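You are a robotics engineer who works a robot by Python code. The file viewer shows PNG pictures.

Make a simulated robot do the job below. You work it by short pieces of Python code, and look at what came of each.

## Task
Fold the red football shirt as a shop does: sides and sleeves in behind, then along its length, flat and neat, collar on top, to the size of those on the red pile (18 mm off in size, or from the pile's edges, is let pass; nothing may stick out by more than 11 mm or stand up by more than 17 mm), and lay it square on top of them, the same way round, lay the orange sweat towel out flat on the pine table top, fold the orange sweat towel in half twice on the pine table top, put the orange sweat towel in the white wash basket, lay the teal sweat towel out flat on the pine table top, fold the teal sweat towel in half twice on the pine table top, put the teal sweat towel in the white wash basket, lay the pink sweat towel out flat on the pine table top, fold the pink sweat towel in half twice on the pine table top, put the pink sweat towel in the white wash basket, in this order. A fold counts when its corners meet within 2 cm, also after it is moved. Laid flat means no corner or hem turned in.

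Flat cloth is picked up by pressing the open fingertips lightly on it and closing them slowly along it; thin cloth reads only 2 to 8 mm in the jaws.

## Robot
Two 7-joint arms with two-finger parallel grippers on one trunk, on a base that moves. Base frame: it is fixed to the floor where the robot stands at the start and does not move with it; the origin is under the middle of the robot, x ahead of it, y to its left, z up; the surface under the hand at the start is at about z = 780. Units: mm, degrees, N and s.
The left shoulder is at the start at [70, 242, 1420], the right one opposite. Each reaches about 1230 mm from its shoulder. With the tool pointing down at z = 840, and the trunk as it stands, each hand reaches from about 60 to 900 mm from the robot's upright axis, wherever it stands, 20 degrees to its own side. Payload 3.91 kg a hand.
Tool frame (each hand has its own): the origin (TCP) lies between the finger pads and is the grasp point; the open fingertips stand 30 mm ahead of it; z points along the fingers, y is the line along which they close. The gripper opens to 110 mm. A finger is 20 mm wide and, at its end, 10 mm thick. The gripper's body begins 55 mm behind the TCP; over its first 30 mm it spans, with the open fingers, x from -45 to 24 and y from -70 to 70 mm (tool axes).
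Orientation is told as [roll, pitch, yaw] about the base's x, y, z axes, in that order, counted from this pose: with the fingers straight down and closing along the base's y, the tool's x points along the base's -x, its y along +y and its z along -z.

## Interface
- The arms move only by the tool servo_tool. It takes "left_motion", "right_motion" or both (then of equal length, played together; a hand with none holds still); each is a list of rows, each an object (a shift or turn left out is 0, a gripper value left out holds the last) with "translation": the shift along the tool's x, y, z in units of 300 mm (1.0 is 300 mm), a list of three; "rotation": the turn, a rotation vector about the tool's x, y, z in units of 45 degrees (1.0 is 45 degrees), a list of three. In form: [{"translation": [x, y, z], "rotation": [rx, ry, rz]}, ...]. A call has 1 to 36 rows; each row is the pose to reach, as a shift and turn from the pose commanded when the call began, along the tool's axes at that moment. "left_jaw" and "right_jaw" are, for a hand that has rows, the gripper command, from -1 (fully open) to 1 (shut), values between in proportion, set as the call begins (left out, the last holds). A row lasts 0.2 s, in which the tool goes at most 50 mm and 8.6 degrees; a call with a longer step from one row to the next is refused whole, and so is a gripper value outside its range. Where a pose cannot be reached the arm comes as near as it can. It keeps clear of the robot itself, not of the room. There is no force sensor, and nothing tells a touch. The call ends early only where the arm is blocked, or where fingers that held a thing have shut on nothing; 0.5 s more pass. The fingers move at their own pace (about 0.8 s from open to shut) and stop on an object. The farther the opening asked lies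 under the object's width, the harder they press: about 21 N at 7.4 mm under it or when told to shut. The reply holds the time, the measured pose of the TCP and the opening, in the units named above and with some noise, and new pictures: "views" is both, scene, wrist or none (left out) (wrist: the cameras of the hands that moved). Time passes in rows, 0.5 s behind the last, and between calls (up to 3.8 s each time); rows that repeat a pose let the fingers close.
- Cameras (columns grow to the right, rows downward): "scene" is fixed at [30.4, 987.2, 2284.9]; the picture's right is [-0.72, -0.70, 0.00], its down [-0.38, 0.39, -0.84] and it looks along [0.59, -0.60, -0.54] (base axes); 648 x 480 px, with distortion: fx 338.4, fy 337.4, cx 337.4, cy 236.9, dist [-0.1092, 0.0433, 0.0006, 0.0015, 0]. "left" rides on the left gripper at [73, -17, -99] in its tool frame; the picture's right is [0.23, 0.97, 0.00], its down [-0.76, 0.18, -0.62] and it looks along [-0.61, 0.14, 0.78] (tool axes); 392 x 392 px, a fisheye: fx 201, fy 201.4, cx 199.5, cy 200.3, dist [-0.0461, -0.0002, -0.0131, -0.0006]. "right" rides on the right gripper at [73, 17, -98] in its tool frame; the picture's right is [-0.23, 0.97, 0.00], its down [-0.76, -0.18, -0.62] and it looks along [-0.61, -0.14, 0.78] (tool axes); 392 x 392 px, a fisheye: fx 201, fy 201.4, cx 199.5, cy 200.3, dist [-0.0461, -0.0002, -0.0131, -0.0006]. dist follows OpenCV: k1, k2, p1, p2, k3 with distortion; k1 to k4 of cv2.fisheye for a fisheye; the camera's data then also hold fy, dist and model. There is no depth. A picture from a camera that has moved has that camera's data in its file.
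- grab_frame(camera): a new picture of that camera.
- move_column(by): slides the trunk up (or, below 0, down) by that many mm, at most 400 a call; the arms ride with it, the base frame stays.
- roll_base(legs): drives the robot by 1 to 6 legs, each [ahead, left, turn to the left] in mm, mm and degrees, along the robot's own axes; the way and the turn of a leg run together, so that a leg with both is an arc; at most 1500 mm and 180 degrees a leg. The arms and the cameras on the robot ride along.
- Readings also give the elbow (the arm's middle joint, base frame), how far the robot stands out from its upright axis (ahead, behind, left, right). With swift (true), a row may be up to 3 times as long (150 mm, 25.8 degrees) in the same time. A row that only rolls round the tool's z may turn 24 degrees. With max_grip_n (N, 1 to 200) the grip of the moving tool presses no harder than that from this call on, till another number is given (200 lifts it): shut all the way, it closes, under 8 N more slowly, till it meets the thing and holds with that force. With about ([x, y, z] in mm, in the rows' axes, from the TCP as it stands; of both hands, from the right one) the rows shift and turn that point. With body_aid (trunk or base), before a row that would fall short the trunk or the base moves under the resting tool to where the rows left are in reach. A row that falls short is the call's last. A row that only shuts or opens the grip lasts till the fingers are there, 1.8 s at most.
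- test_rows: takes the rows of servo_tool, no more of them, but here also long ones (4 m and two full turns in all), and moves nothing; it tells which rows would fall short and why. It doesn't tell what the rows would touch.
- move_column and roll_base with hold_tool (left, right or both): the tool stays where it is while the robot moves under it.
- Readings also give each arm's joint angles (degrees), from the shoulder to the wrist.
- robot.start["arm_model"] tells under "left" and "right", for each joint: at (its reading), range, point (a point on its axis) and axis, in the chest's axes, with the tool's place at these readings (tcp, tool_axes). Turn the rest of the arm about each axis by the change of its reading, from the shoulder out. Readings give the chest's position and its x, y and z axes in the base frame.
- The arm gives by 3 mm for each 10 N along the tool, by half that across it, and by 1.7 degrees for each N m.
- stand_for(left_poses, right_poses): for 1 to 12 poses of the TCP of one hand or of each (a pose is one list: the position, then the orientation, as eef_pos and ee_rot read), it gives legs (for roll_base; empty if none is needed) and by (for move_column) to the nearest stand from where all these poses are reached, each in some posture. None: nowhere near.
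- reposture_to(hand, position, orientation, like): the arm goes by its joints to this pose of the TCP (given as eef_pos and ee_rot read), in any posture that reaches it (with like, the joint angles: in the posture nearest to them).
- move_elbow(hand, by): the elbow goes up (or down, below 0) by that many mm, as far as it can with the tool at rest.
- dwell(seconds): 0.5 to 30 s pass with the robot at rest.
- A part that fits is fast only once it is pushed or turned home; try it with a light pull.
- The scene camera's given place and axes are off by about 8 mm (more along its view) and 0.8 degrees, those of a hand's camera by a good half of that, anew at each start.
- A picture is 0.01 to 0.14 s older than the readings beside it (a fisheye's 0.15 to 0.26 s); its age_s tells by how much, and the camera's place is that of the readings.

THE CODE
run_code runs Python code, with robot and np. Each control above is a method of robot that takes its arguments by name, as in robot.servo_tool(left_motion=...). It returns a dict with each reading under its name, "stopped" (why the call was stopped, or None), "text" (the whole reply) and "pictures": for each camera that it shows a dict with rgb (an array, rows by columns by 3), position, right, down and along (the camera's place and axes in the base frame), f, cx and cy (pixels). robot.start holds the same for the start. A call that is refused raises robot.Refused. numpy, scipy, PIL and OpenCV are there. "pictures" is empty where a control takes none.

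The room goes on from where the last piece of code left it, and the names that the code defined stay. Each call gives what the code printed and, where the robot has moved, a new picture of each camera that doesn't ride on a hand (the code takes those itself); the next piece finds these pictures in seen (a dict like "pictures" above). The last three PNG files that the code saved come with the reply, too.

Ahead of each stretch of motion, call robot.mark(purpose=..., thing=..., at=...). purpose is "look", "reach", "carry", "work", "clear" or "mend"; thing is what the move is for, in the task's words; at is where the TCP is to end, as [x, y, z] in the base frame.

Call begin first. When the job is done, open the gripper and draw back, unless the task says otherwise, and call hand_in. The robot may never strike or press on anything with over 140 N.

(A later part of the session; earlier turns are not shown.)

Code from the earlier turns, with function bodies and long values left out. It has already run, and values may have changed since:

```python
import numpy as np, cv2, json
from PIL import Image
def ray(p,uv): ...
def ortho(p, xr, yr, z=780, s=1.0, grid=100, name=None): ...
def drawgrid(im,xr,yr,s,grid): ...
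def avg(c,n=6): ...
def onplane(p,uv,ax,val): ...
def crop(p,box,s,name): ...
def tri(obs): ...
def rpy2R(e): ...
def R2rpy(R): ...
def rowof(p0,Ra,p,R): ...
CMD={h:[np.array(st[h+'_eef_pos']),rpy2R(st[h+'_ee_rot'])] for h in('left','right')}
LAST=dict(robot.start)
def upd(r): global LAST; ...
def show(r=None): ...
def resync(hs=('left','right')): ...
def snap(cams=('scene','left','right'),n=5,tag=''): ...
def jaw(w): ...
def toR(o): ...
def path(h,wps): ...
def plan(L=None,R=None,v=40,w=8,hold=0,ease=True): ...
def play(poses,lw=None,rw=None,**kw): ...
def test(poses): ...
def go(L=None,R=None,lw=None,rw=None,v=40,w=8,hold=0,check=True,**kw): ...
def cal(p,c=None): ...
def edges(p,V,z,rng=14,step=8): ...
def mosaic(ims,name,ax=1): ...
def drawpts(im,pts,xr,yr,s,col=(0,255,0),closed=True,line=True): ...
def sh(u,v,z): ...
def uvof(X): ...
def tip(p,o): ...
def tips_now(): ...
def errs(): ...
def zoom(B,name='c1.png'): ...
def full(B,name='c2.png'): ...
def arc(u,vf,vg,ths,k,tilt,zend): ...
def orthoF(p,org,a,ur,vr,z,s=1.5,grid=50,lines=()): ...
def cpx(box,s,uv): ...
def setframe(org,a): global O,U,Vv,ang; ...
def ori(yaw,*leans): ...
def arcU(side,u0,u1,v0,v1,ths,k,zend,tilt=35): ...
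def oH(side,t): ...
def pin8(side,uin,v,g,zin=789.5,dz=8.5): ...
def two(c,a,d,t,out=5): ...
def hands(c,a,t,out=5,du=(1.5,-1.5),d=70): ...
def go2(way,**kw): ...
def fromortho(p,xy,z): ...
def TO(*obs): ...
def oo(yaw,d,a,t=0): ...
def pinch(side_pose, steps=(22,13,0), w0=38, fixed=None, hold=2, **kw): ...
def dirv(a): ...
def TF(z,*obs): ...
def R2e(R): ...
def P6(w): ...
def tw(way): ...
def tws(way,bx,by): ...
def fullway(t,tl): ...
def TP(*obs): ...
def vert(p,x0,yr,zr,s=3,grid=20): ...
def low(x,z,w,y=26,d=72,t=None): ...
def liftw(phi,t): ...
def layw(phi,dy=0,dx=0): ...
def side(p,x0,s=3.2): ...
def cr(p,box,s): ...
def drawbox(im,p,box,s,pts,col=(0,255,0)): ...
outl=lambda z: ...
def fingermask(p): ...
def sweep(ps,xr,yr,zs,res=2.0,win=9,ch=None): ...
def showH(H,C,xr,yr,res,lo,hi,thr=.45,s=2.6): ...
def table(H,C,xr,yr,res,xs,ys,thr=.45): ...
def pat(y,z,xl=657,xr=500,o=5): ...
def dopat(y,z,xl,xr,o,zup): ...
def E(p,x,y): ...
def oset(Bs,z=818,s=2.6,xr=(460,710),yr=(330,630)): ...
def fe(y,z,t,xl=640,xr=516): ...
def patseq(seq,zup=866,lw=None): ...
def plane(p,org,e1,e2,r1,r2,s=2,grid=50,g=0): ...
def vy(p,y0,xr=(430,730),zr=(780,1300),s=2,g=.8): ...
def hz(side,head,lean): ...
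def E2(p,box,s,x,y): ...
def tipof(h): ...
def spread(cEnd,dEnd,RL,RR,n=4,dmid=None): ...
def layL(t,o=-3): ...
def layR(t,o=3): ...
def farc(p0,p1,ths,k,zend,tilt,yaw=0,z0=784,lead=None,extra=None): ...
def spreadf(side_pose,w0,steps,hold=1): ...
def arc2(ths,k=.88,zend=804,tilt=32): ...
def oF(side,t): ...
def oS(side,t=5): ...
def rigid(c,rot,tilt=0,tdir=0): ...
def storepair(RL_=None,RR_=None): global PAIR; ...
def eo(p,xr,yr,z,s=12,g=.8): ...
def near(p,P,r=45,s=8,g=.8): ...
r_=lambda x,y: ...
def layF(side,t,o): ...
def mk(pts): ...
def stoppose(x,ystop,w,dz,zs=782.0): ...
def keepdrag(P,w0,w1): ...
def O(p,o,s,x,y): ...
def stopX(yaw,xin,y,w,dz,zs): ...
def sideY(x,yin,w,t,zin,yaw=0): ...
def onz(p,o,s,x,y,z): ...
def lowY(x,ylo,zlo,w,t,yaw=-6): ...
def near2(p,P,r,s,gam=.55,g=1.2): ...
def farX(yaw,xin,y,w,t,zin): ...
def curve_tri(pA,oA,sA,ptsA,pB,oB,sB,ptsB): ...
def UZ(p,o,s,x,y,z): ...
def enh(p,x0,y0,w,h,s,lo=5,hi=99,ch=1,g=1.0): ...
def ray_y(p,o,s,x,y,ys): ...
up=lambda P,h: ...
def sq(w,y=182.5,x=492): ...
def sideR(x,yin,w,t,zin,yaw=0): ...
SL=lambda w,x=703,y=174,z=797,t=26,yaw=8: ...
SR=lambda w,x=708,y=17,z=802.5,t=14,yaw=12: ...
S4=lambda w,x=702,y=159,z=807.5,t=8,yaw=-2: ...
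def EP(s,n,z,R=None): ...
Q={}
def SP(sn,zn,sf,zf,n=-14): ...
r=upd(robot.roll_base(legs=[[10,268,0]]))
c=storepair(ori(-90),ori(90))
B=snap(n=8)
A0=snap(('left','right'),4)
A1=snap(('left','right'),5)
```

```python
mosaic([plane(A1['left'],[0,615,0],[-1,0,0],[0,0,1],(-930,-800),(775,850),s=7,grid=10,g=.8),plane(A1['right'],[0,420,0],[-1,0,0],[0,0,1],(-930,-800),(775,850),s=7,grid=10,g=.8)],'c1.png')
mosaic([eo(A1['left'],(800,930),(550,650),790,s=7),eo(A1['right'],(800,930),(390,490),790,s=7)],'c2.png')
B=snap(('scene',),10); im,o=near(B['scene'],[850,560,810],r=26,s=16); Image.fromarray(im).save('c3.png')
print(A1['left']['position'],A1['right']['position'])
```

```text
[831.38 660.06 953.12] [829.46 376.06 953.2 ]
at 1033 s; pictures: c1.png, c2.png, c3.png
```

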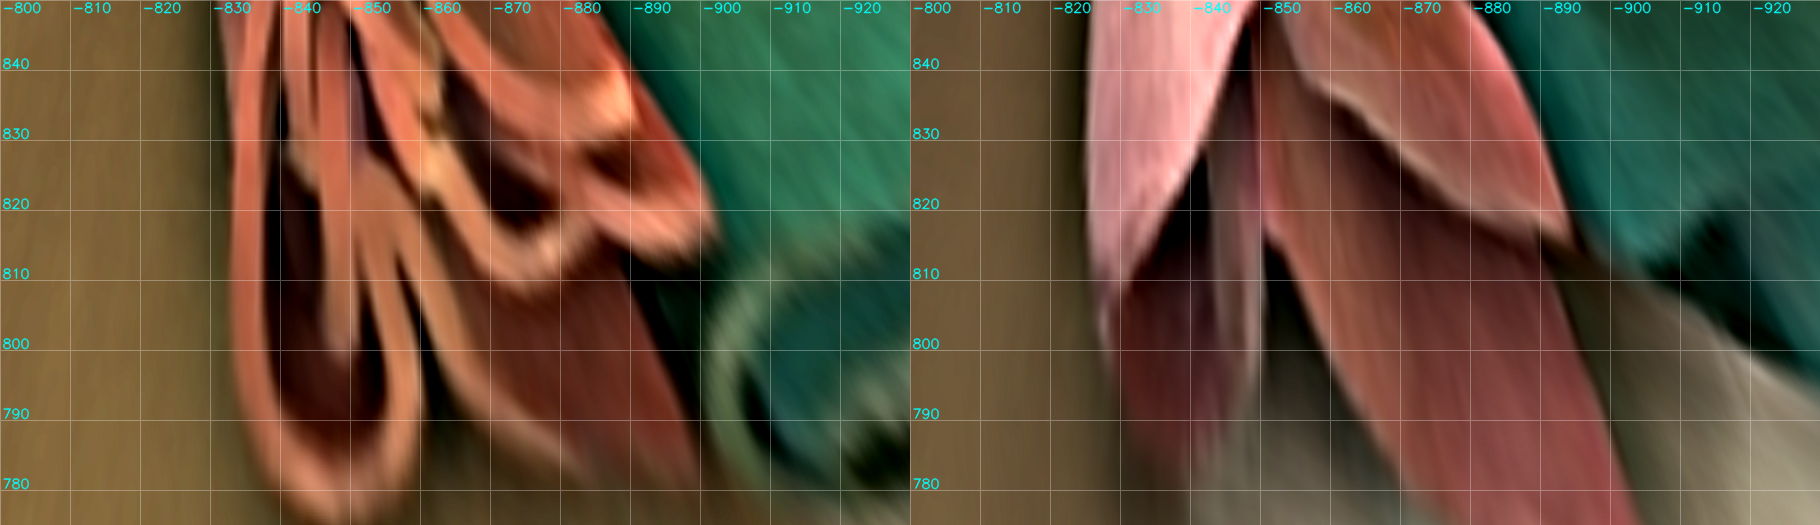

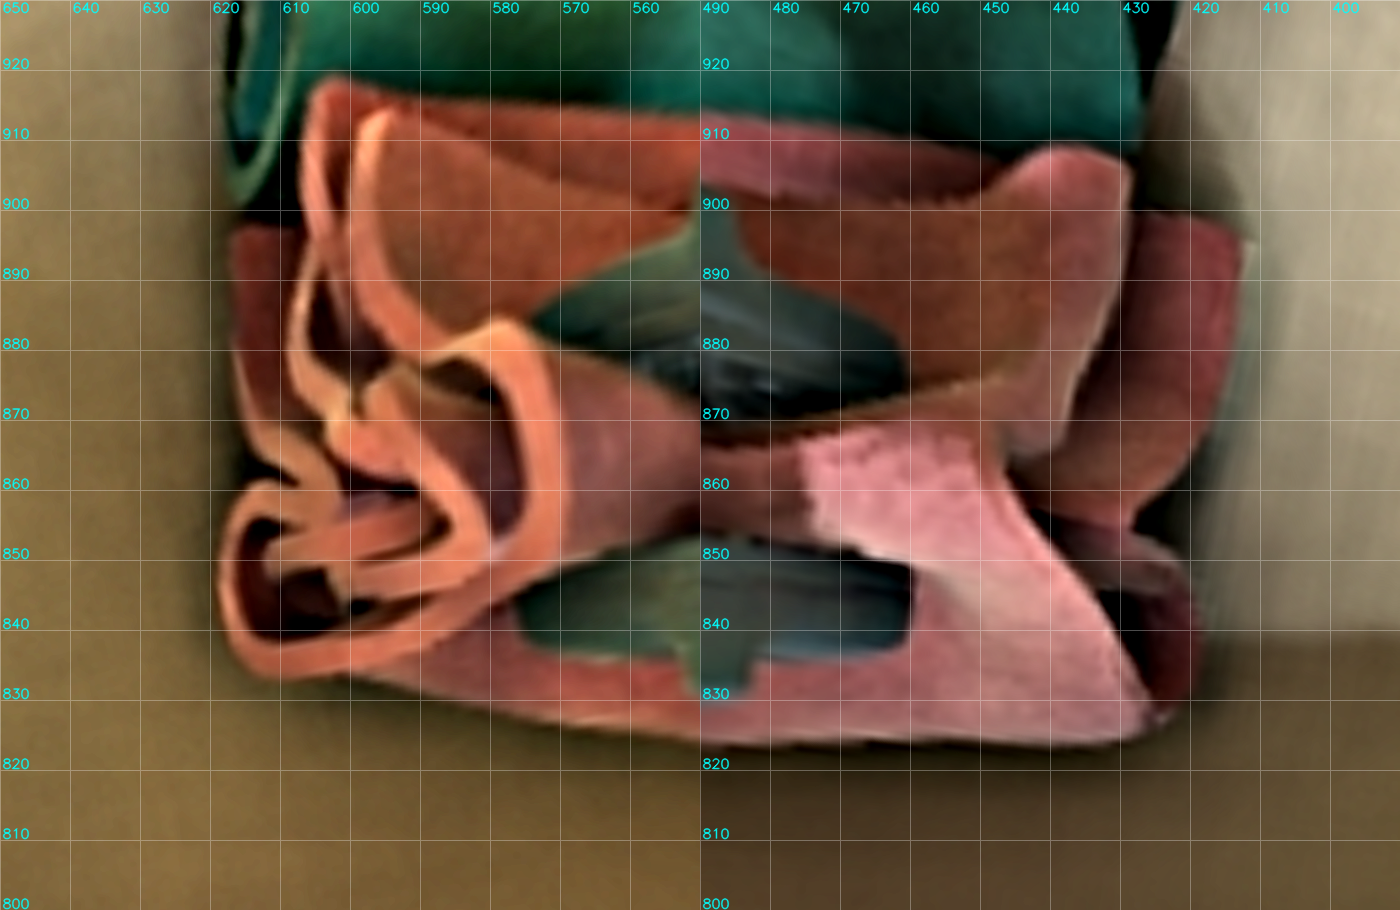

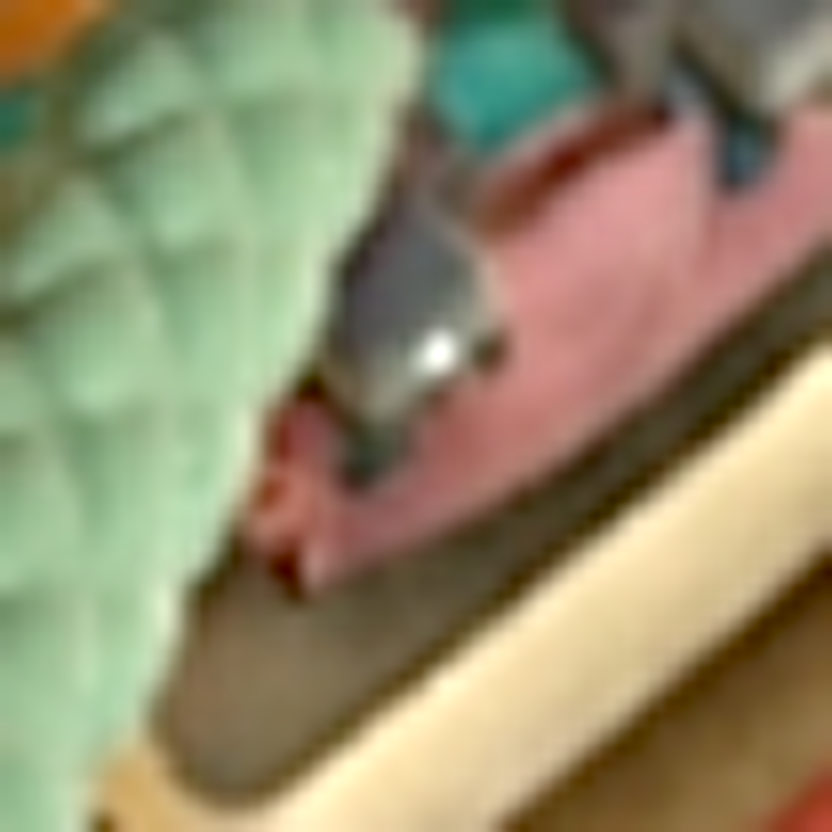

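```python
go2([rigid((842,515,829),0,5,0),rigid((831,515,828),0,15,0),rigid((835,515,817),0,15,0),rigid((840,515,807),0,10,0)],v=9,w=6)
show()
A1=snap(('left','right'),5); full(A1,'c1.png')
mosaic([eo(A1['left'],(780,930),(550,650),795,s=7),eo(A1['right'],(780,930),(390,490),795,s=7)],'c2.png')
```

```text
left [846.2, 585.7, 837.2] [-10.2, -0.1, -89.8] w 15.9 cmd [845.4 583.4 836.5] [-10.   0. -90.] elb [530.0, 869.0, 1266.0] q [80.1, 47.4, -109.9, 89.5, 89.9, -69.9, -47.7]
right [845.5, 449.0, 837.0] [10.1, 0.1, 90.1] w 13.8 cmd [845.  446.6 836.5] [10.  0. 90.] elb [645.0, 8.0, 1132.0] q [66.8, 4.1, -90.3, 69.2, 77.7, -83.9, -24.3]
t 1035.1 stopped None base [76.3, 252.2, 0.0] chest [91.2, 257.1, 1345.2]
at 1035 s; pictures: scene, c1.png, c2.png
```

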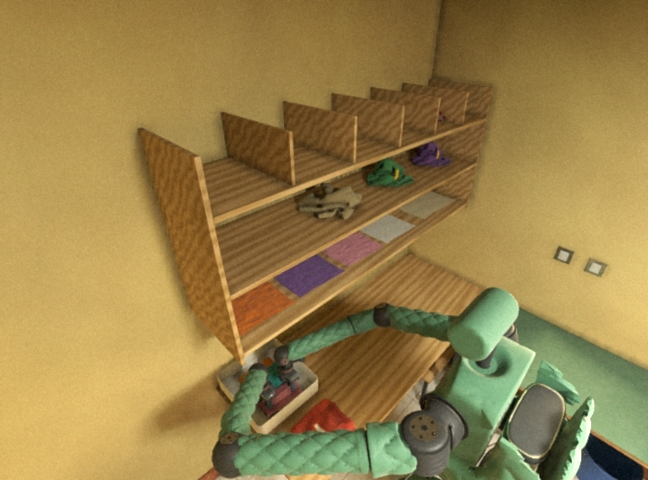

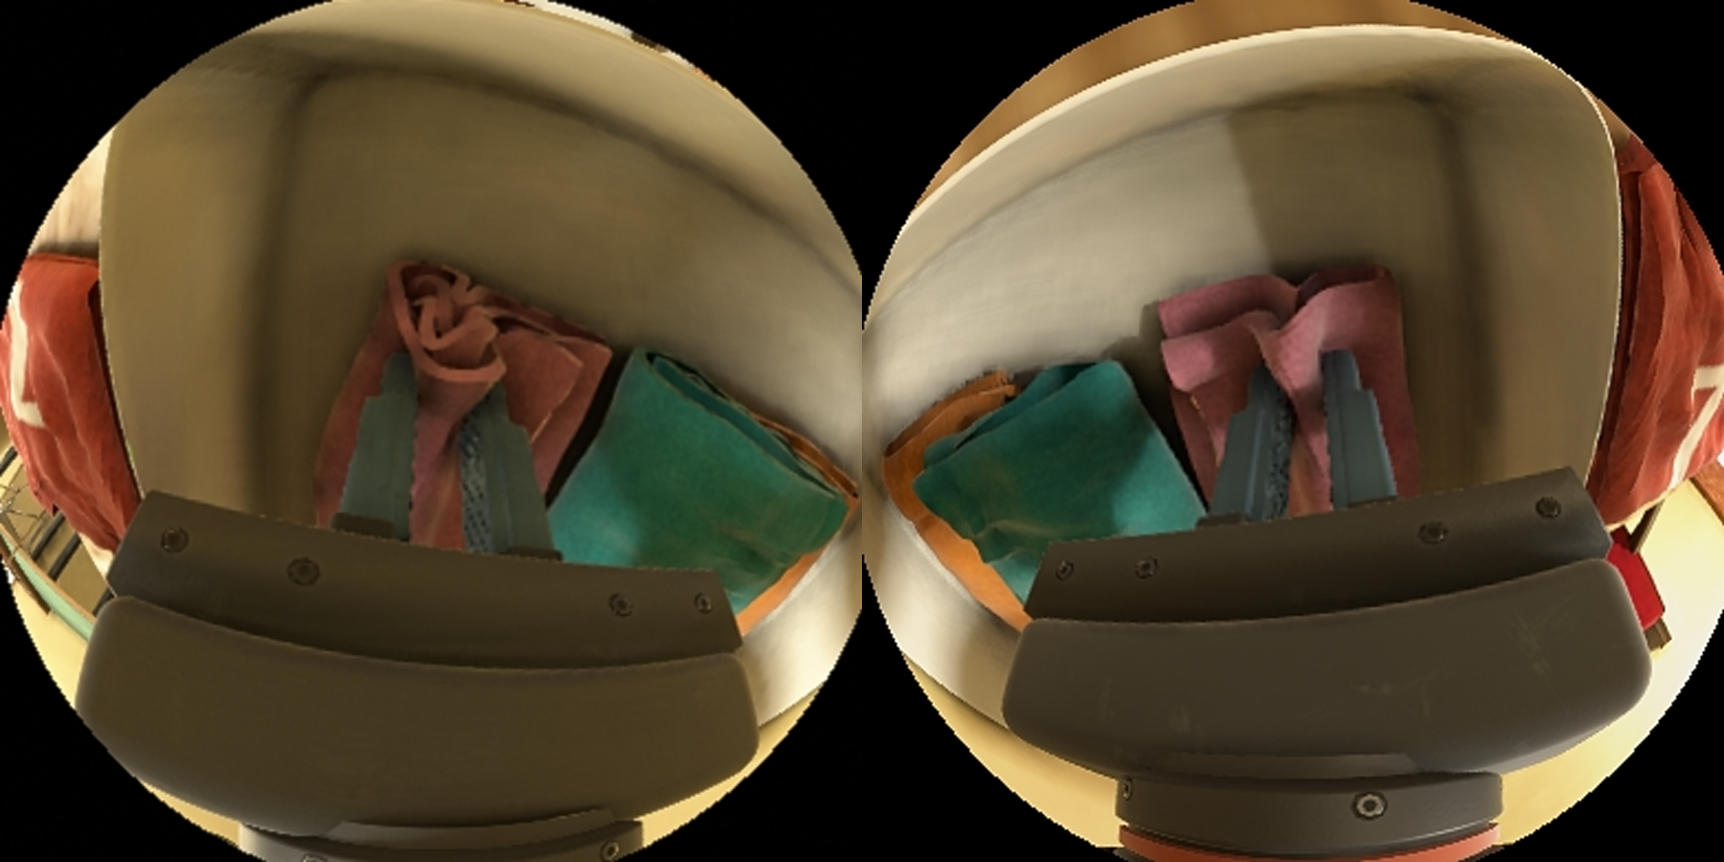

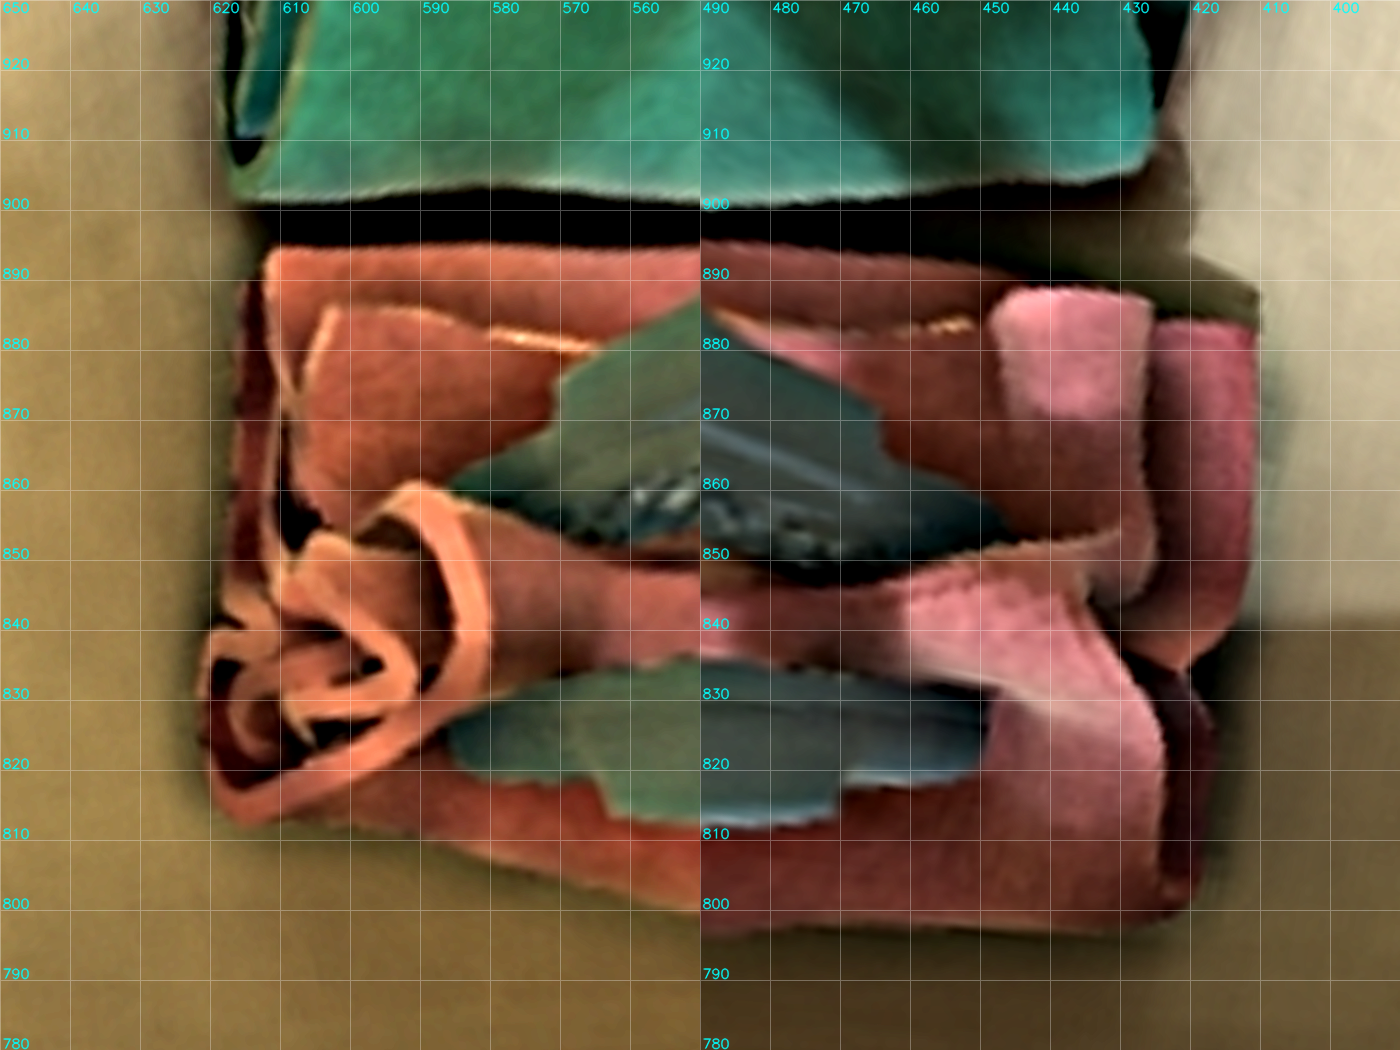

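```python
yl,yr=583.4,446.6
go(L=[farX(-90,851.5,yl,16,7,797)],R=[farX(90,852,yr,14,7,797)],v=8,hold=1)
print(LAST['left_eef_pos'],LAST['right_eef_pos'],CMD['left'][0])
robot.mark(purpose='clear',thing='pink sweat towel in the white wash basket',at=[830,585,890])
for wv,t in [(27,7),(39,6),(51,5),(60,5)]:
    go(L=[farX(-90,851.5,yl,wv,t,797)],R=[farX(90,852,yr,wv,t,797)],lw=wv,rw=wv,hold=1,check=False)
show()
A1=snap(('left','right'),5); full(A1,'c1.png')
mosaic([eo(A1['left'],(750,920),(550,650),797,s=6),eo(A1['right'],(750,920),(390,490),797,s=6)],'c2.png')
```

```text
[848.3, 585.7, 830.5] [848.4, 449.4, 830.2] [847.21571109 583.4        827.7513393 ]
left [825.5, 586.2, 830.7] [-4.5, -0.1, -89.8] w 59.9 cmd [824.2 583.4 829.5] [ -5.   0. -90.] elb [511.0, 888.0, 1265.0] q [79.5, 50.2, -110.3, 95.0, 83.0, -65.3, -42.8]
right [825.9, 448.6, 830.8] [5.0, -0.1, 89.9] w 59.7 cmd [824.7 446.6 829.5] [ 5.  0. 90.] elb [645.0, -8.0, 1132.0] q [66.9, 5.8, -92.6, 74.9, 73.2, -80.8, -19.1]
t 1039.1 stopped None base [76.3, 252.2, 0.0] chest [90.6, 256.9, 1345.3]
at 1039 s; pictures: scene, c1.png, c2.png
```

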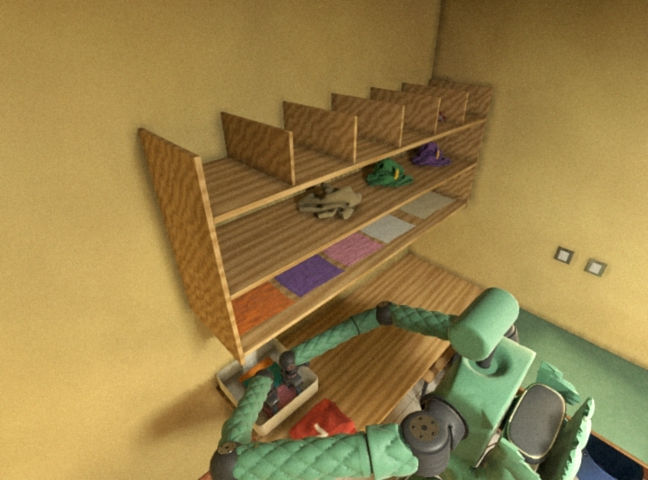

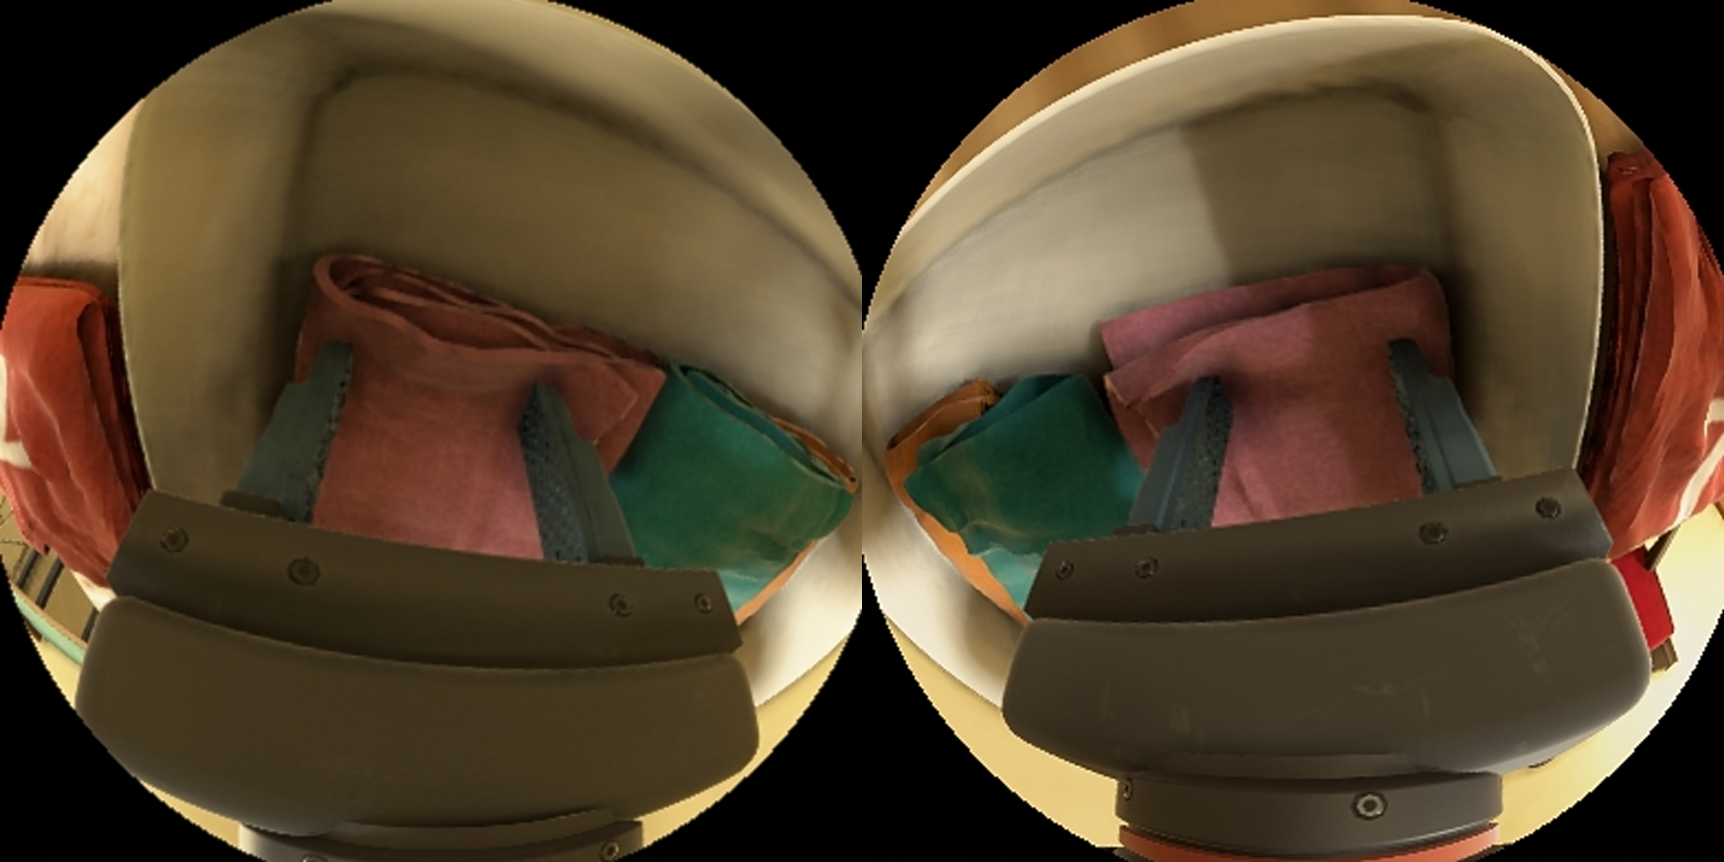

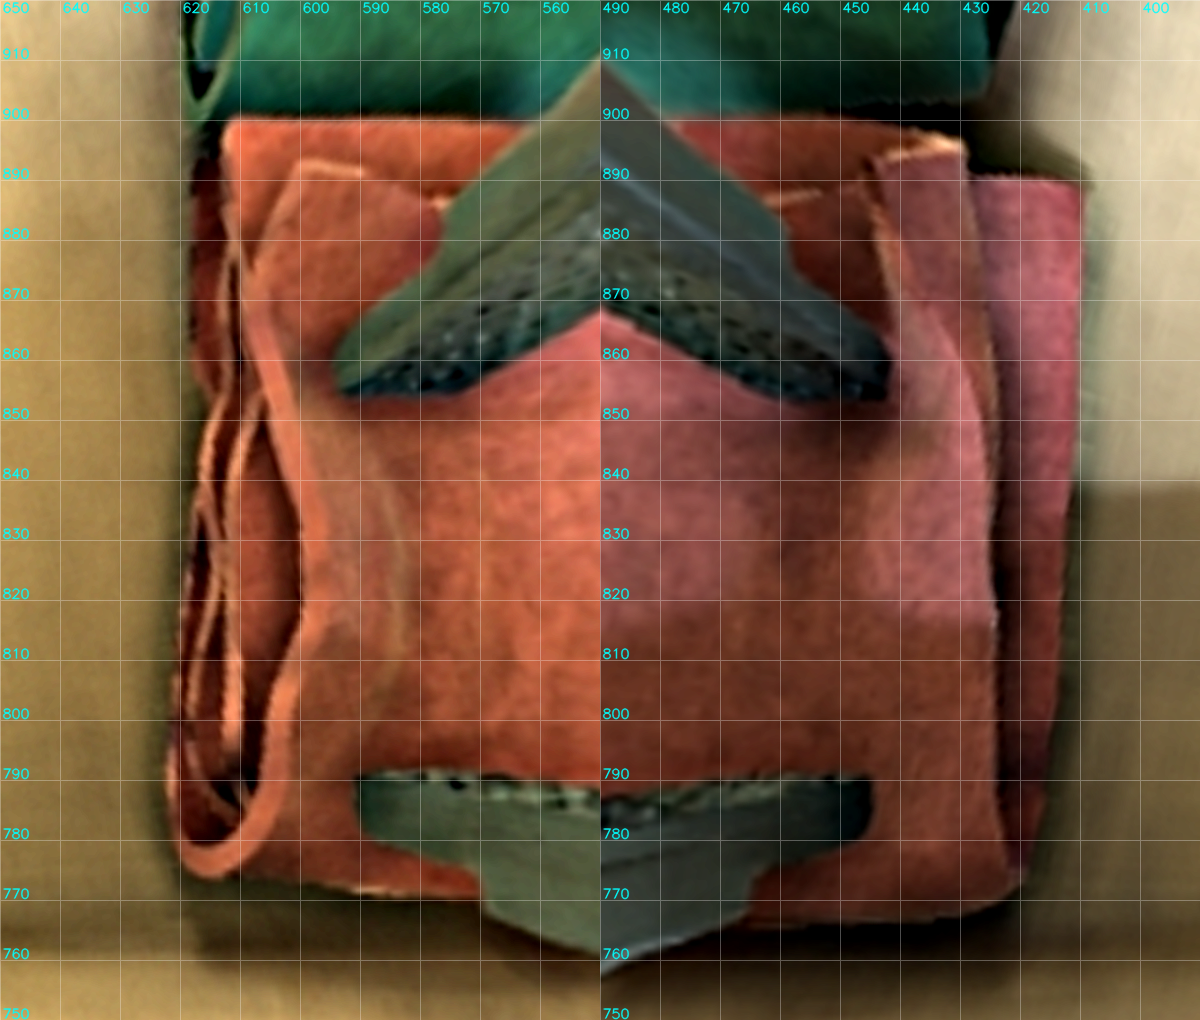

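```python
go(L=[farX(-90,852,yl,60,5,822),tip((850,586,858),ori(-90,(90,3)))],R=[farX(90,852.5,yr,60,5,822),tip((835,440,880),ori(90))],v=20)
Btop=snap(('left','right'),8)
go(L=[tip((855,582,864),ori(-90,(90,38)))],v=20,w=8)
show()
Bside=snap(('left',),10)
Image.fromarray(plane(Bside['left'],[0,617,0],[-1,0,0],[0,0,1],(-930,-755),(778,840),s=8,grid=10,g=.8)).save('c1.png')
mosaic([eo(Btop['left'],(750,920),(540,650),800,s=6),eo(Btop['right'],(750,920),(390,500),800,s=6)],'c2.png')
im1,o1=near(Bside['left'],[890,614,800],r=24,s=17,g=.8)
im2,o2=near(Btop['left'],[890,614,800],r=24,s=17,g=.8)
mosaic([im1,im2],'c3.png'); print(o1,o2)
```

```text
left [854.5, 603.5, 887.8] [0.3, -38.1, -90.4] w 60.2 cmd [855.  600.5 887.6] [ -0. -38. -90.] elb [438.0, 939.0, 1239.0] q [70.4, 58.9, -95.0, 89.8, 119.2, -52.3, -77.8]
right [835.7, 442.5, 910.6] [0.2, 0.2, 89.9] w 60.5 cmd [835. 440. 910.] [ 0.  0. 90.] elb [660.0, -30.0, 1176.0] q [71.8, 8.2, -91.4, 81.7, 72.3, -83.4, -15.1]
t 1043.1 stopped None base [76.4, 252.2, 0.0] chest [91.0, 258.2, 1345.5]
(235, 75) (223, 105)
at 1043 s; pictures: scene, c1.png, c2.png, c3.png
```

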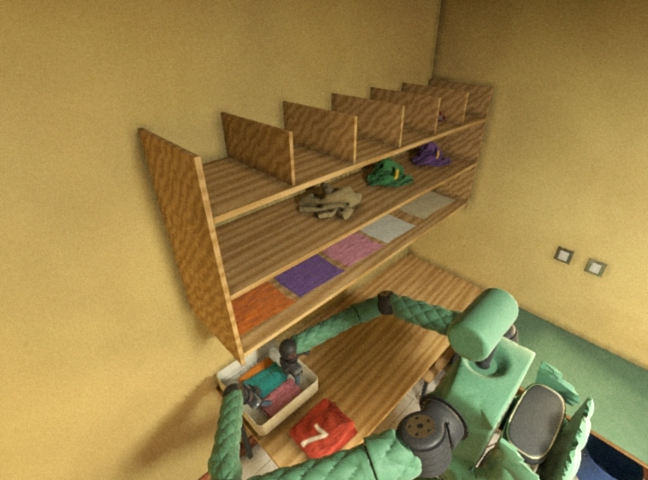

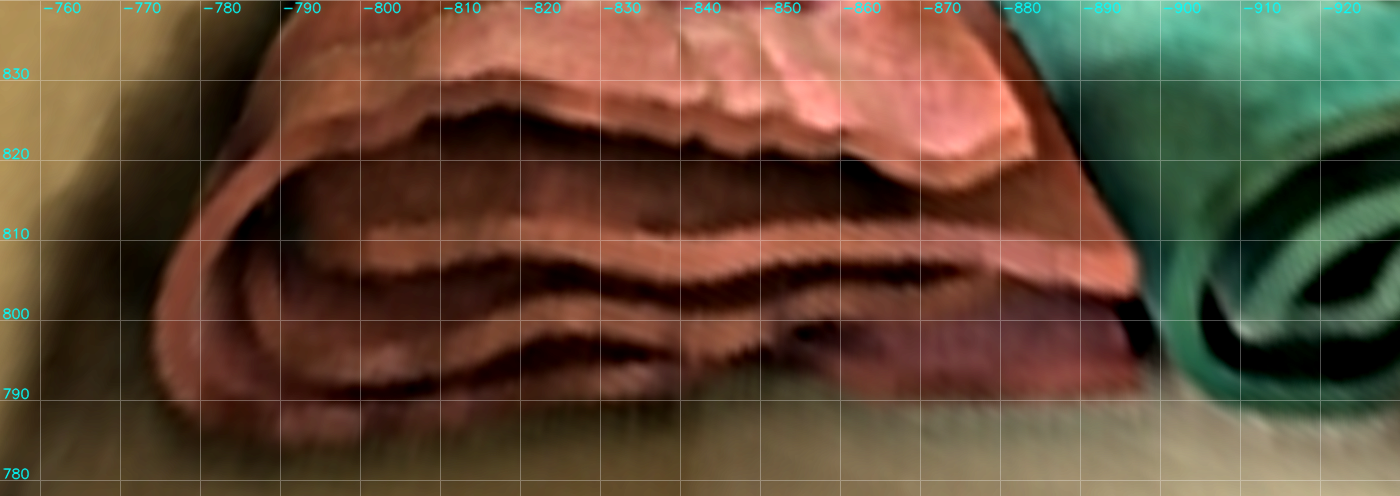

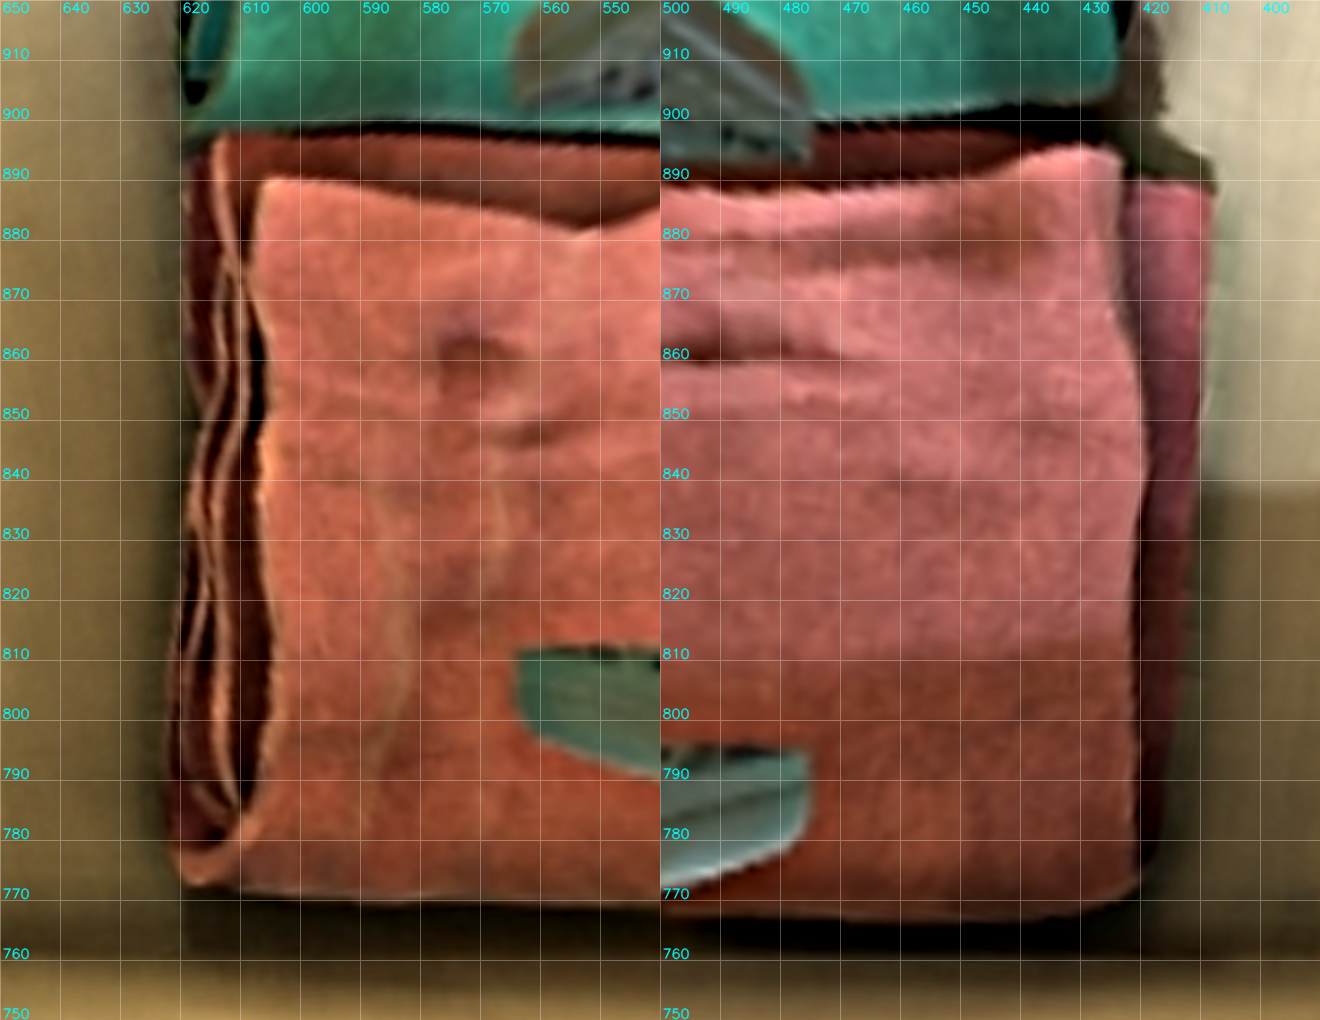

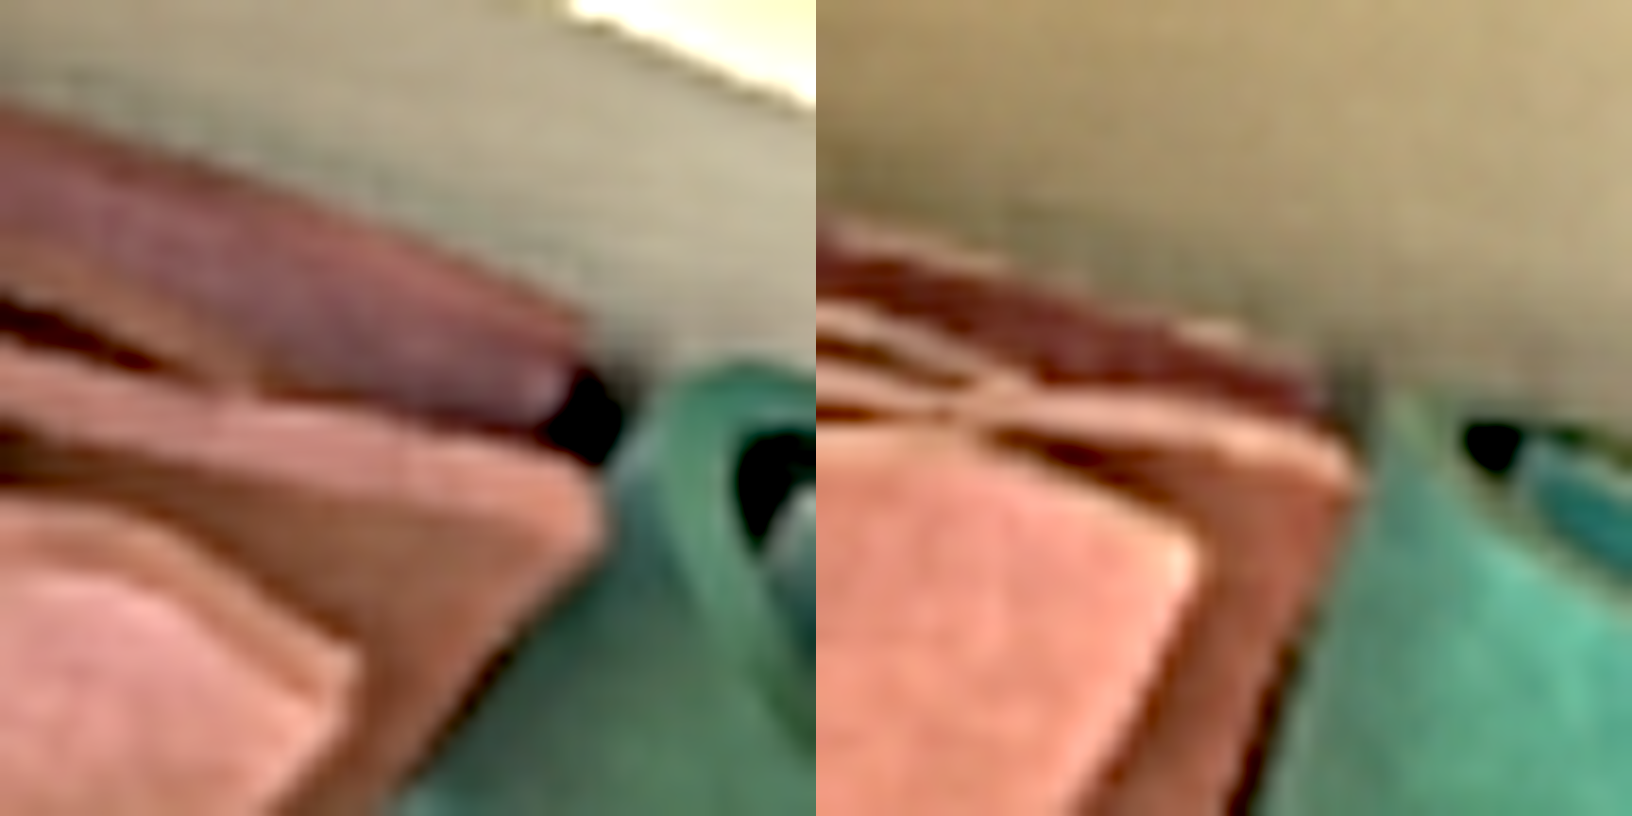

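```python
pts={'E4':((355,675),(1195-816,552)),'E3':((600,505),(1352-816,470)),'E1':((583,325),(1318-816,372))}
for k,(a,b) in pts.items():
    X,e=TP(O(Bside['left'],o1,17,*a),O(Btop['left'],o2,17,*b)); Q[k]=X; print(k,X.round(1),round(e,1))
for a,b in(('E4','E1'),('E4','E3'),('E3','E1')): print(a,b,np.linalg.norm(Q[a]-Q[b]).round(1),np.linalg.norm((Q[a]-Q[b])[:2]).round(1))
Image.fromarray(plane(Bside['left'],[0,614,0],[-1,0,0],[0,0,1],(-1100,-860),(775,850),s=6,grid=10,g=.8)).save('c1.png')
full(Bside,'c2.png')
```

```text
E4 [885.7 611.5 816.7] 1.0
E3 [897.6 614.3 802.4] 1.3
E1 [896.9 616.3 791.4] 0.9
E4 E1 28.1 12.2
E4 E3 18.8 12.2
E3 E1 11.2 2.1
at 1043 s; pictures: c1.png, c2.png
```

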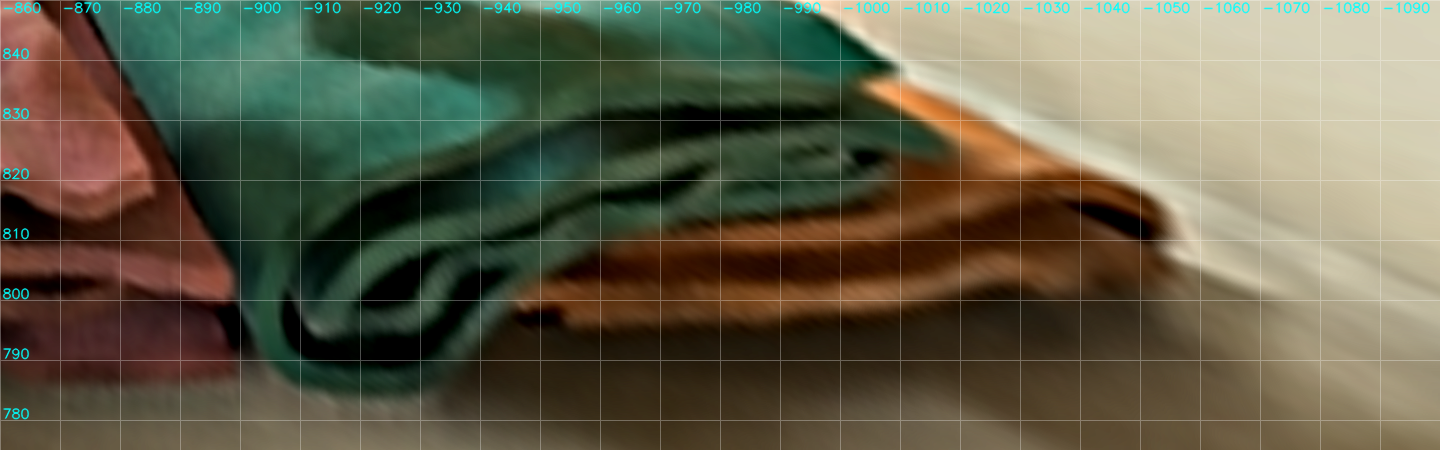

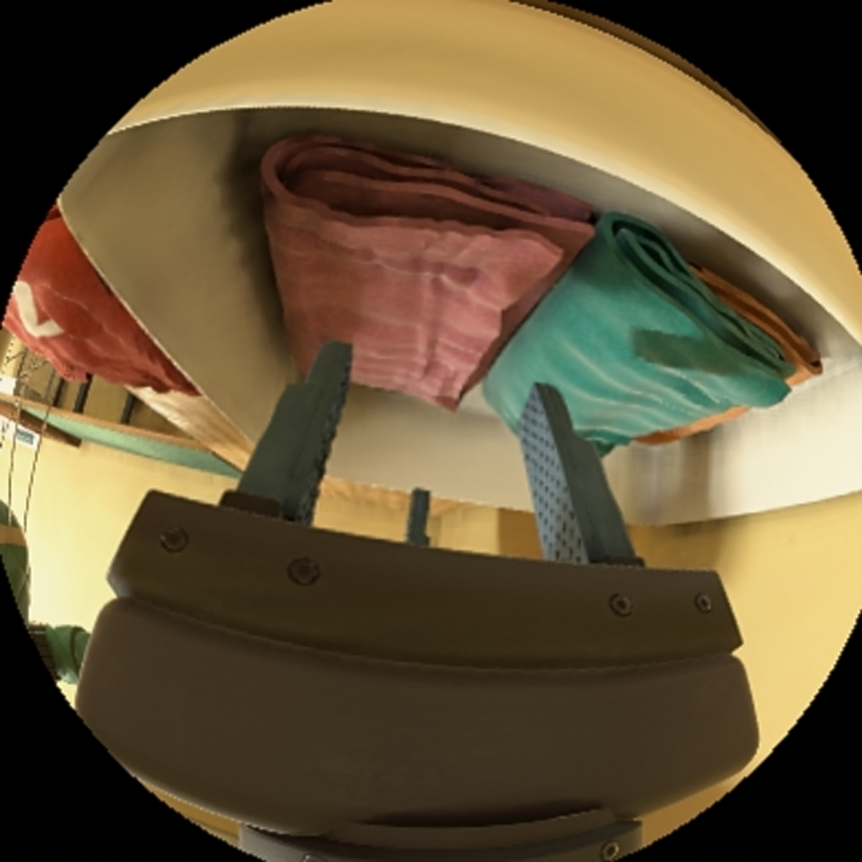

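```python
robot.mark(purpose='clear',thing='white wash basket',at=[590,640,1030])
Lw=[tip((835,590,925),ori(-90,(90,25))),tip((720,610,975),ori(-90,(90,14))),tip((590,640,1000),ori(-90,(90,10)))]
Rw=[tip((815,420,935),ori(90)),tip((710,350,975),ori(85)),tip((590,270,1000),ori(80,(-90,10)))]
go(L=Lw,R=Rw,lw=110,rw=110,v=42,w=8)
show()
B=snap(n=10); full(B,'c2.png')
im,o=near(B['scene'],[780,500,810],r=75,s=7,g=.5); Image.fromarray(im).save('c1.png')
```

```text
left [589.8, 648.5, 1028.9] [-0.1, -10.1, -90.0] w 109.9 cmd [ 590.   645.2 1029.5] [  0. -10. -90.] elb [241.0, 1028.0, 1331.0] q [85.3, 83.7, -102.0, 132.4, 84.8, -70.5, -41.8]
right [590.0, 267.7, 1029.7] [1.8, -9.7, 79.6] w 109.9 cmd [ 590.   264.8 1029.5] [ 1.8 -9.8 79.8] elb [585.0, -267.0, 1186.0] q [69.5, 34.7, -85.5, 130.5, 71.4, -85.3, 14.6]
t 1045.5 stopped None base [76.4, 252.2, 0.0] chest [86.0, 255.4, 1345.6]
at 1045 s; pictures: scene, c2.png, c1.png
```

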